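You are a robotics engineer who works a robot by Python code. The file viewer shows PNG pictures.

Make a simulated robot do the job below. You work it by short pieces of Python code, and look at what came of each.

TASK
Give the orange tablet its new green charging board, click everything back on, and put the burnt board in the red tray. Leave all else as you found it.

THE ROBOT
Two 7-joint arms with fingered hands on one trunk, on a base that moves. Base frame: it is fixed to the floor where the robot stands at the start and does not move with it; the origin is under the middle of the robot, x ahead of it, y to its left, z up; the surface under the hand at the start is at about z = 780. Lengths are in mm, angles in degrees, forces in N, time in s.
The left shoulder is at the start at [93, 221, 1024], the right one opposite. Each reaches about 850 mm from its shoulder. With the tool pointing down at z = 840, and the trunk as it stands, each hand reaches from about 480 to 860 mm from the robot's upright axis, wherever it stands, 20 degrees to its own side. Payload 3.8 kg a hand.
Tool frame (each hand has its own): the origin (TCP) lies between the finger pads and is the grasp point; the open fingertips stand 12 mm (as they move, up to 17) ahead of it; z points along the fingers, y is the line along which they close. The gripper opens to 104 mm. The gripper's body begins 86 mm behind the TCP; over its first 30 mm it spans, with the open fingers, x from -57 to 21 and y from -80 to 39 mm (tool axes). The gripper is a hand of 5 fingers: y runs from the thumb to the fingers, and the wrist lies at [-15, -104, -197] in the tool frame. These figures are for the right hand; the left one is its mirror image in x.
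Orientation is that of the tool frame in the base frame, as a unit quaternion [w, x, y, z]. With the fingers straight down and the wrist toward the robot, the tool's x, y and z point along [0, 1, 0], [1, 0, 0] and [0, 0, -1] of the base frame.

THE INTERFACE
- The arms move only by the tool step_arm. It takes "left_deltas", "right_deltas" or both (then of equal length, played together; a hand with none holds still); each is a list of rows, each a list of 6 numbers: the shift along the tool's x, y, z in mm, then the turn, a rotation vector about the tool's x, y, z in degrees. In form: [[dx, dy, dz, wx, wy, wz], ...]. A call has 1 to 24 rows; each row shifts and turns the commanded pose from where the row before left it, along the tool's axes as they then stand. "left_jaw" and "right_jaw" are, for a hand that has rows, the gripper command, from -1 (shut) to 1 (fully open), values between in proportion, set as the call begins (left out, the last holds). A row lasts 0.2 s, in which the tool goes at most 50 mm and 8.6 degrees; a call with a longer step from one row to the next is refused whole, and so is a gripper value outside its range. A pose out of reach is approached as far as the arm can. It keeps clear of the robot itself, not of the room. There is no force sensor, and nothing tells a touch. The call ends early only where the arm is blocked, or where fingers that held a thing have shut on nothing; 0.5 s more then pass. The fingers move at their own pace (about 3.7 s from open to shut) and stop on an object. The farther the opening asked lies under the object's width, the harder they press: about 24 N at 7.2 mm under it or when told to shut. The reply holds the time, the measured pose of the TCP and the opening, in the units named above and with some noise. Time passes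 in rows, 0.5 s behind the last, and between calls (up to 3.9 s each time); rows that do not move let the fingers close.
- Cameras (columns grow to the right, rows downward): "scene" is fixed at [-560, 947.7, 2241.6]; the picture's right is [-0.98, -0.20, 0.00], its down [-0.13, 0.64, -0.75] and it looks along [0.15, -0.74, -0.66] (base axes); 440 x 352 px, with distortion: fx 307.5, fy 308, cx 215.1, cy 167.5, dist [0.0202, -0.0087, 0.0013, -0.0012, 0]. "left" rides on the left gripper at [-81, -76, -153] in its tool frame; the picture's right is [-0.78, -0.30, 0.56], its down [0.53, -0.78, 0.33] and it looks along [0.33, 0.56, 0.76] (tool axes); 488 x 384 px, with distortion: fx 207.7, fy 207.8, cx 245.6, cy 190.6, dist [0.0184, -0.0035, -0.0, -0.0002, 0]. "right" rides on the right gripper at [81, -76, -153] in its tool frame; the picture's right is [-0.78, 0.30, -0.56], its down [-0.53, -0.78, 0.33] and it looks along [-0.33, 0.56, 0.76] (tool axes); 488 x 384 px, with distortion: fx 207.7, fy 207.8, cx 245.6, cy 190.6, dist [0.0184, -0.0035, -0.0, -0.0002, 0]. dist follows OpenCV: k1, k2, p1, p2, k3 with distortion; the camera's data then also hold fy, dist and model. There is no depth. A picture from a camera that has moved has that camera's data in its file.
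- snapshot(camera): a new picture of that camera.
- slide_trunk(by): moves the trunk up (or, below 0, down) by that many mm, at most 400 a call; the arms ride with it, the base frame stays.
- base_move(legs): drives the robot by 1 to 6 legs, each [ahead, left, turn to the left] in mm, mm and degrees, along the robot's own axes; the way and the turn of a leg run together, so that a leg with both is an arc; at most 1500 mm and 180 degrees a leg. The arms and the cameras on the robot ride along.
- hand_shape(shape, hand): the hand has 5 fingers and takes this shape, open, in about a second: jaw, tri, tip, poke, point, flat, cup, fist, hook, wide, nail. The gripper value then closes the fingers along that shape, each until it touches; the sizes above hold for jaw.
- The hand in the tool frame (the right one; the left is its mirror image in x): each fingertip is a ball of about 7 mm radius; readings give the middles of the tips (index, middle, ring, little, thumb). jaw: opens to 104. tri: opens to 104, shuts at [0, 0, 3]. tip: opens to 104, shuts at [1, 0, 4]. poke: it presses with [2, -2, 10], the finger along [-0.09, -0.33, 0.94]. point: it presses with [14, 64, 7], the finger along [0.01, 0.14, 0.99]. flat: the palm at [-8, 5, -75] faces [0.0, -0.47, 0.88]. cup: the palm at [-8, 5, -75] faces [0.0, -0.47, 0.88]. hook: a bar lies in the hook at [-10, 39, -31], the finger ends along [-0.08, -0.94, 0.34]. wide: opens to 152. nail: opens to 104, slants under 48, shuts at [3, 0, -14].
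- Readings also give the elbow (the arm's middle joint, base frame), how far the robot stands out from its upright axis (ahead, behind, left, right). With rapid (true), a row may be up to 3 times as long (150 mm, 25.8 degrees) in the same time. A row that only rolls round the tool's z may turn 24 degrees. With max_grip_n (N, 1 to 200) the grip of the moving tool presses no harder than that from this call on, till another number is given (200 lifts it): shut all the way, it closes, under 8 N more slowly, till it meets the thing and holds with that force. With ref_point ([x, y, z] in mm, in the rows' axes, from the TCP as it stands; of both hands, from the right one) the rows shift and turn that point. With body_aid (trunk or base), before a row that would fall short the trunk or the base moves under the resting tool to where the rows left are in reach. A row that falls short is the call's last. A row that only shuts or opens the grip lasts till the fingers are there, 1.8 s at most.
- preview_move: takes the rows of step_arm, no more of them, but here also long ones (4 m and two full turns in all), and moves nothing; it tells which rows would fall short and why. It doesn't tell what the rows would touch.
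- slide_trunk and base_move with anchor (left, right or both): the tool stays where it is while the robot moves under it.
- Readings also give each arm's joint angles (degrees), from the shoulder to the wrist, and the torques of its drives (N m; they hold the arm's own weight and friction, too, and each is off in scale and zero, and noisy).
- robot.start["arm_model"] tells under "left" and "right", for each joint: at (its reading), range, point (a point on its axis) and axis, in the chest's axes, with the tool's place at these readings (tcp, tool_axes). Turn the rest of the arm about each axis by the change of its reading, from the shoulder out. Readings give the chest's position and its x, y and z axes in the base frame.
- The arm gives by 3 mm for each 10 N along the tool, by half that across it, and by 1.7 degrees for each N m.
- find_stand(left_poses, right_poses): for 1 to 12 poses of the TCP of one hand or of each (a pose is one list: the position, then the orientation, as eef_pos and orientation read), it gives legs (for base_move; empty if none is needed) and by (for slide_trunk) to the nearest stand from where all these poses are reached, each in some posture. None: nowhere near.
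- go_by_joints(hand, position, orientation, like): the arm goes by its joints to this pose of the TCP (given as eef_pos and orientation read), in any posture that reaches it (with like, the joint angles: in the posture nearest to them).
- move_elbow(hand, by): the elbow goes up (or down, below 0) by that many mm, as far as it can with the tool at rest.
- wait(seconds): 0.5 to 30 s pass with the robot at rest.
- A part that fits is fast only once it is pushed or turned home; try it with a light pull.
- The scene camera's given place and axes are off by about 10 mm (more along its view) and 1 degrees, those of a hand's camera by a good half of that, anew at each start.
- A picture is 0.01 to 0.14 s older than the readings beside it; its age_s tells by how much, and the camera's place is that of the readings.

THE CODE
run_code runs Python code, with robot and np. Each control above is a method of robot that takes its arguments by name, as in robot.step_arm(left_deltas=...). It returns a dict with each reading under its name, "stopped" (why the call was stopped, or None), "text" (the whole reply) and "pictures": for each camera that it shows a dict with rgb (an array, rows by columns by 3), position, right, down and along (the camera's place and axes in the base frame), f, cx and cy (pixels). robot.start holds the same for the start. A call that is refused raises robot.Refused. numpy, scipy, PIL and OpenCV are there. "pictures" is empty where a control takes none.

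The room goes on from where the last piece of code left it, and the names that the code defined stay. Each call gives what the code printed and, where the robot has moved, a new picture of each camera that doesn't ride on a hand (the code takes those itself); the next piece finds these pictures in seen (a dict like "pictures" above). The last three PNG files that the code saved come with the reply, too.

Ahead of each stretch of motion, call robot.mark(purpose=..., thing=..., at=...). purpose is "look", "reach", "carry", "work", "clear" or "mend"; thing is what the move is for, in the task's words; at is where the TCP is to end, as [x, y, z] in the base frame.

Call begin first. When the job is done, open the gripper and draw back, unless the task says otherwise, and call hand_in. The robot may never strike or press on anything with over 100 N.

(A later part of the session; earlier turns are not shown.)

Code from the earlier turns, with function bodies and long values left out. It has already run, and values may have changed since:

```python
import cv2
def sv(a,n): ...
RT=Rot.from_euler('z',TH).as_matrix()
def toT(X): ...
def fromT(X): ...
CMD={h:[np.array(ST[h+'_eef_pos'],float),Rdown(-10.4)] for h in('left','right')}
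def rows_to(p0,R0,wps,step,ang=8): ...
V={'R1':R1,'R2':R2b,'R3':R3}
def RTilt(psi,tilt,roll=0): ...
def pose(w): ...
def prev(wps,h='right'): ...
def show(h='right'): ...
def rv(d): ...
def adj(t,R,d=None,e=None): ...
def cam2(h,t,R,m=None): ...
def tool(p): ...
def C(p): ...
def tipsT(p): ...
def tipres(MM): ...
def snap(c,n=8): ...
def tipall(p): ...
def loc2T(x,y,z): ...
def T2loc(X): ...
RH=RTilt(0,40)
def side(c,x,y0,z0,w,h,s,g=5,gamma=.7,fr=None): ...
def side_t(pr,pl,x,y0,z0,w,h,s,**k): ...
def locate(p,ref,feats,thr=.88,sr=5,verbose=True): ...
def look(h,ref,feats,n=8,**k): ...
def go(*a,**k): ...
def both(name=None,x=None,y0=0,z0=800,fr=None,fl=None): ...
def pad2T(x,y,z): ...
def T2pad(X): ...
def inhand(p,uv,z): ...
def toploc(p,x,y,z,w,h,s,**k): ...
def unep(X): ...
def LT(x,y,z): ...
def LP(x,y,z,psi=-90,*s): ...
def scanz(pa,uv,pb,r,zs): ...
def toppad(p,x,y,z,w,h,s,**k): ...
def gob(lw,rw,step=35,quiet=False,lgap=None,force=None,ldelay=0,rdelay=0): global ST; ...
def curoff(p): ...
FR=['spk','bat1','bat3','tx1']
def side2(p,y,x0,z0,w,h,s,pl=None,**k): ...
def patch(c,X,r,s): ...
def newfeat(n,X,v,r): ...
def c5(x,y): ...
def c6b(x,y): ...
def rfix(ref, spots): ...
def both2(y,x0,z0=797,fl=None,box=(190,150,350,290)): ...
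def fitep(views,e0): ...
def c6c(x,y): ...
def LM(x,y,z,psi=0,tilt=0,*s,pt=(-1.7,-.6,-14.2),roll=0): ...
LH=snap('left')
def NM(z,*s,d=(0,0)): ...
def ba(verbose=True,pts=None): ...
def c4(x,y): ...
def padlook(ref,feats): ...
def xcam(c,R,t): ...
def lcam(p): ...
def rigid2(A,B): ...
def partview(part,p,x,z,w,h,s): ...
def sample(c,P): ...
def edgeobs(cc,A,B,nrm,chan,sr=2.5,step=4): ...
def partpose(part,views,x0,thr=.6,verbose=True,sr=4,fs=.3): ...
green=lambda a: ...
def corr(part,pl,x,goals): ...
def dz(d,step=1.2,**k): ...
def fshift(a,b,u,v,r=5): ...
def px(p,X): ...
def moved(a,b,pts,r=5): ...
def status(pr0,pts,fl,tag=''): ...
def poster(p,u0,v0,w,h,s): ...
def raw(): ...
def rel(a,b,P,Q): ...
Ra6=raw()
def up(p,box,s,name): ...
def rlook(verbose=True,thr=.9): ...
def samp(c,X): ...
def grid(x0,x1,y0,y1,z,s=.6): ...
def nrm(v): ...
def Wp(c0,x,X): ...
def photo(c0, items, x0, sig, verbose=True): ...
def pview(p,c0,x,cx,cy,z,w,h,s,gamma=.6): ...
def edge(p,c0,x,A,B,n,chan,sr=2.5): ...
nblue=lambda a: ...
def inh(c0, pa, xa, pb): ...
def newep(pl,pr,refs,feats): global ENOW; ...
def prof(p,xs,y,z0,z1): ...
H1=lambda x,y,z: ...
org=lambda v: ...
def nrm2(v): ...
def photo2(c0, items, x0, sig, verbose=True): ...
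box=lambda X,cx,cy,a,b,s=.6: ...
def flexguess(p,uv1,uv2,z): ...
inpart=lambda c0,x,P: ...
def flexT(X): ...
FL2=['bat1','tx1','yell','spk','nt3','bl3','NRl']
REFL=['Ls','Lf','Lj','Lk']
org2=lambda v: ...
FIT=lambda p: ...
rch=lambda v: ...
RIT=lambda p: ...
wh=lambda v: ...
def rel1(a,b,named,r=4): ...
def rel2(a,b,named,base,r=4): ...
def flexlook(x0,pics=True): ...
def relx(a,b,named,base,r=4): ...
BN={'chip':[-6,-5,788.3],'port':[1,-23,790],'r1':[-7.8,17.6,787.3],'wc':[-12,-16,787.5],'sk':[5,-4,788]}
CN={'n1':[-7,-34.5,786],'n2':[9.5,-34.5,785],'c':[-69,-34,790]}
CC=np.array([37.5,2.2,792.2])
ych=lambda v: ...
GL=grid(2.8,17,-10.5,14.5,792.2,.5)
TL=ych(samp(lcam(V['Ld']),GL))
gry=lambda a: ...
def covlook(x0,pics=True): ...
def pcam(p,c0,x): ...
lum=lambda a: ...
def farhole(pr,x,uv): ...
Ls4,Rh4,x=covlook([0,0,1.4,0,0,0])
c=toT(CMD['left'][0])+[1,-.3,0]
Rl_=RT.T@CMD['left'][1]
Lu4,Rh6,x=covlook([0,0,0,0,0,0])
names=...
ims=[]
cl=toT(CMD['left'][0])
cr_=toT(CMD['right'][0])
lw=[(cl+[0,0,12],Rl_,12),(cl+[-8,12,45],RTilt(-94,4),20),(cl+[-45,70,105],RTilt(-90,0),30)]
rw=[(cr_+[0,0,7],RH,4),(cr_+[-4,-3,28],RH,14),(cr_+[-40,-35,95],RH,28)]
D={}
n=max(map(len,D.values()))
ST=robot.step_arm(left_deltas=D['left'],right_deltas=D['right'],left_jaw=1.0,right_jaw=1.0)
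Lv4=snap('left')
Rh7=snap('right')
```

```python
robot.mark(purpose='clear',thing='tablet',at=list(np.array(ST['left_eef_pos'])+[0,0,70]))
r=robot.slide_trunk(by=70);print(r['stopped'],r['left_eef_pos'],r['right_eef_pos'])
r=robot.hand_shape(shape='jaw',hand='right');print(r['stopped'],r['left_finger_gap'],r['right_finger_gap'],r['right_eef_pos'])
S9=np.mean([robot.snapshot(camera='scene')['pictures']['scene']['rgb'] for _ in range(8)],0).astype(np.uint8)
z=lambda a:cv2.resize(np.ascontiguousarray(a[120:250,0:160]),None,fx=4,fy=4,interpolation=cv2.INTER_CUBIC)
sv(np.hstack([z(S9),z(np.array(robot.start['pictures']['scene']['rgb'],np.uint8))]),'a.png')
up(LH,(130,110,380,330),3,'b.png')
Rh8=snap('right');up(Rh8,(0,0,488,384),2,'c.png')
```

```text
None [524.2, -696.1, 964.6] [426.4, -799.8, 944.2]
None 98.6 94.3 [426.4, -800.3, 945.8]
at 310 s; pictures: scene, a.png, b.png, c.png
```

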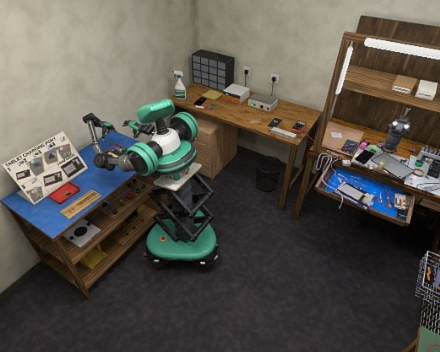

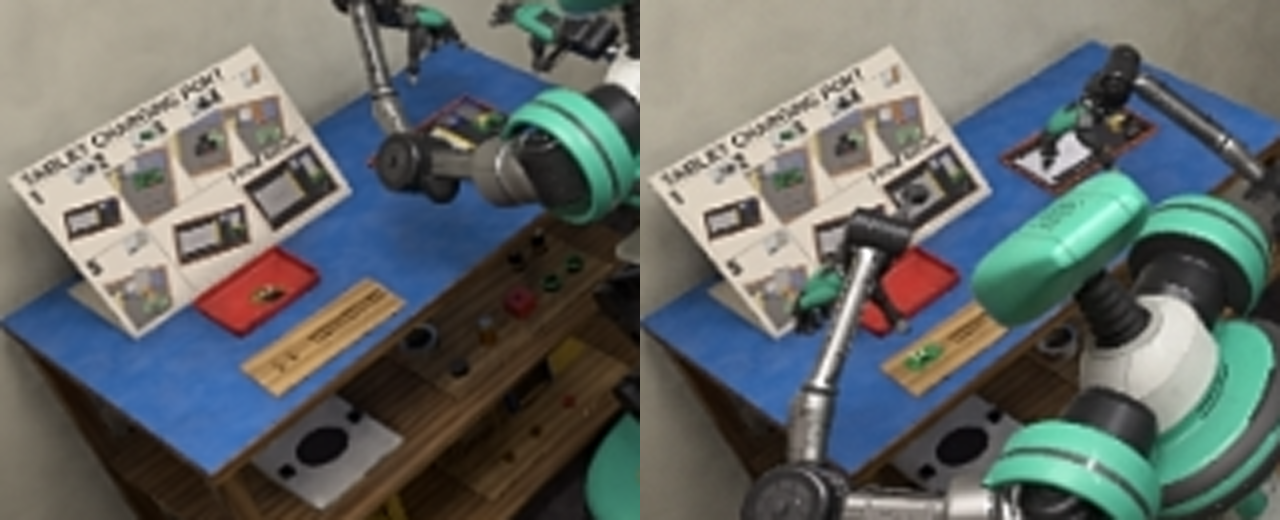

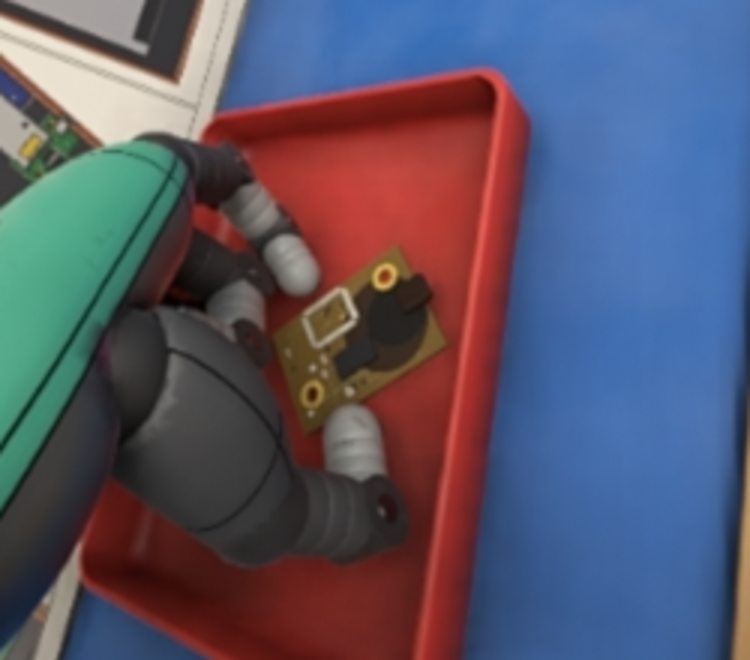

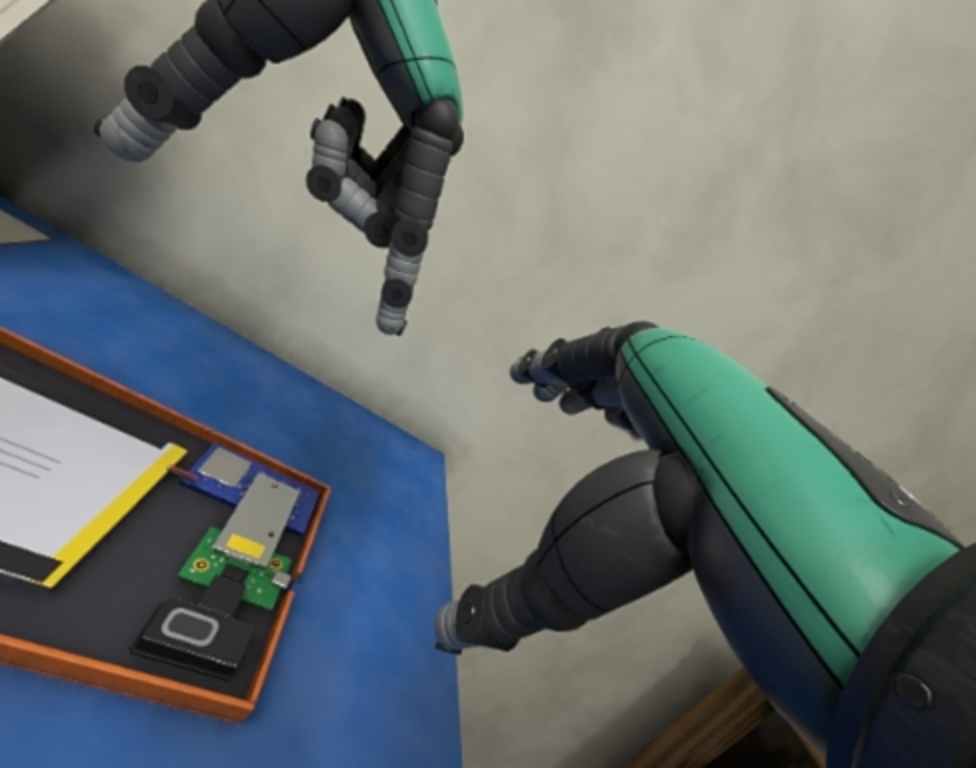

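Request:
hand_in()

```text
Handed in.
```

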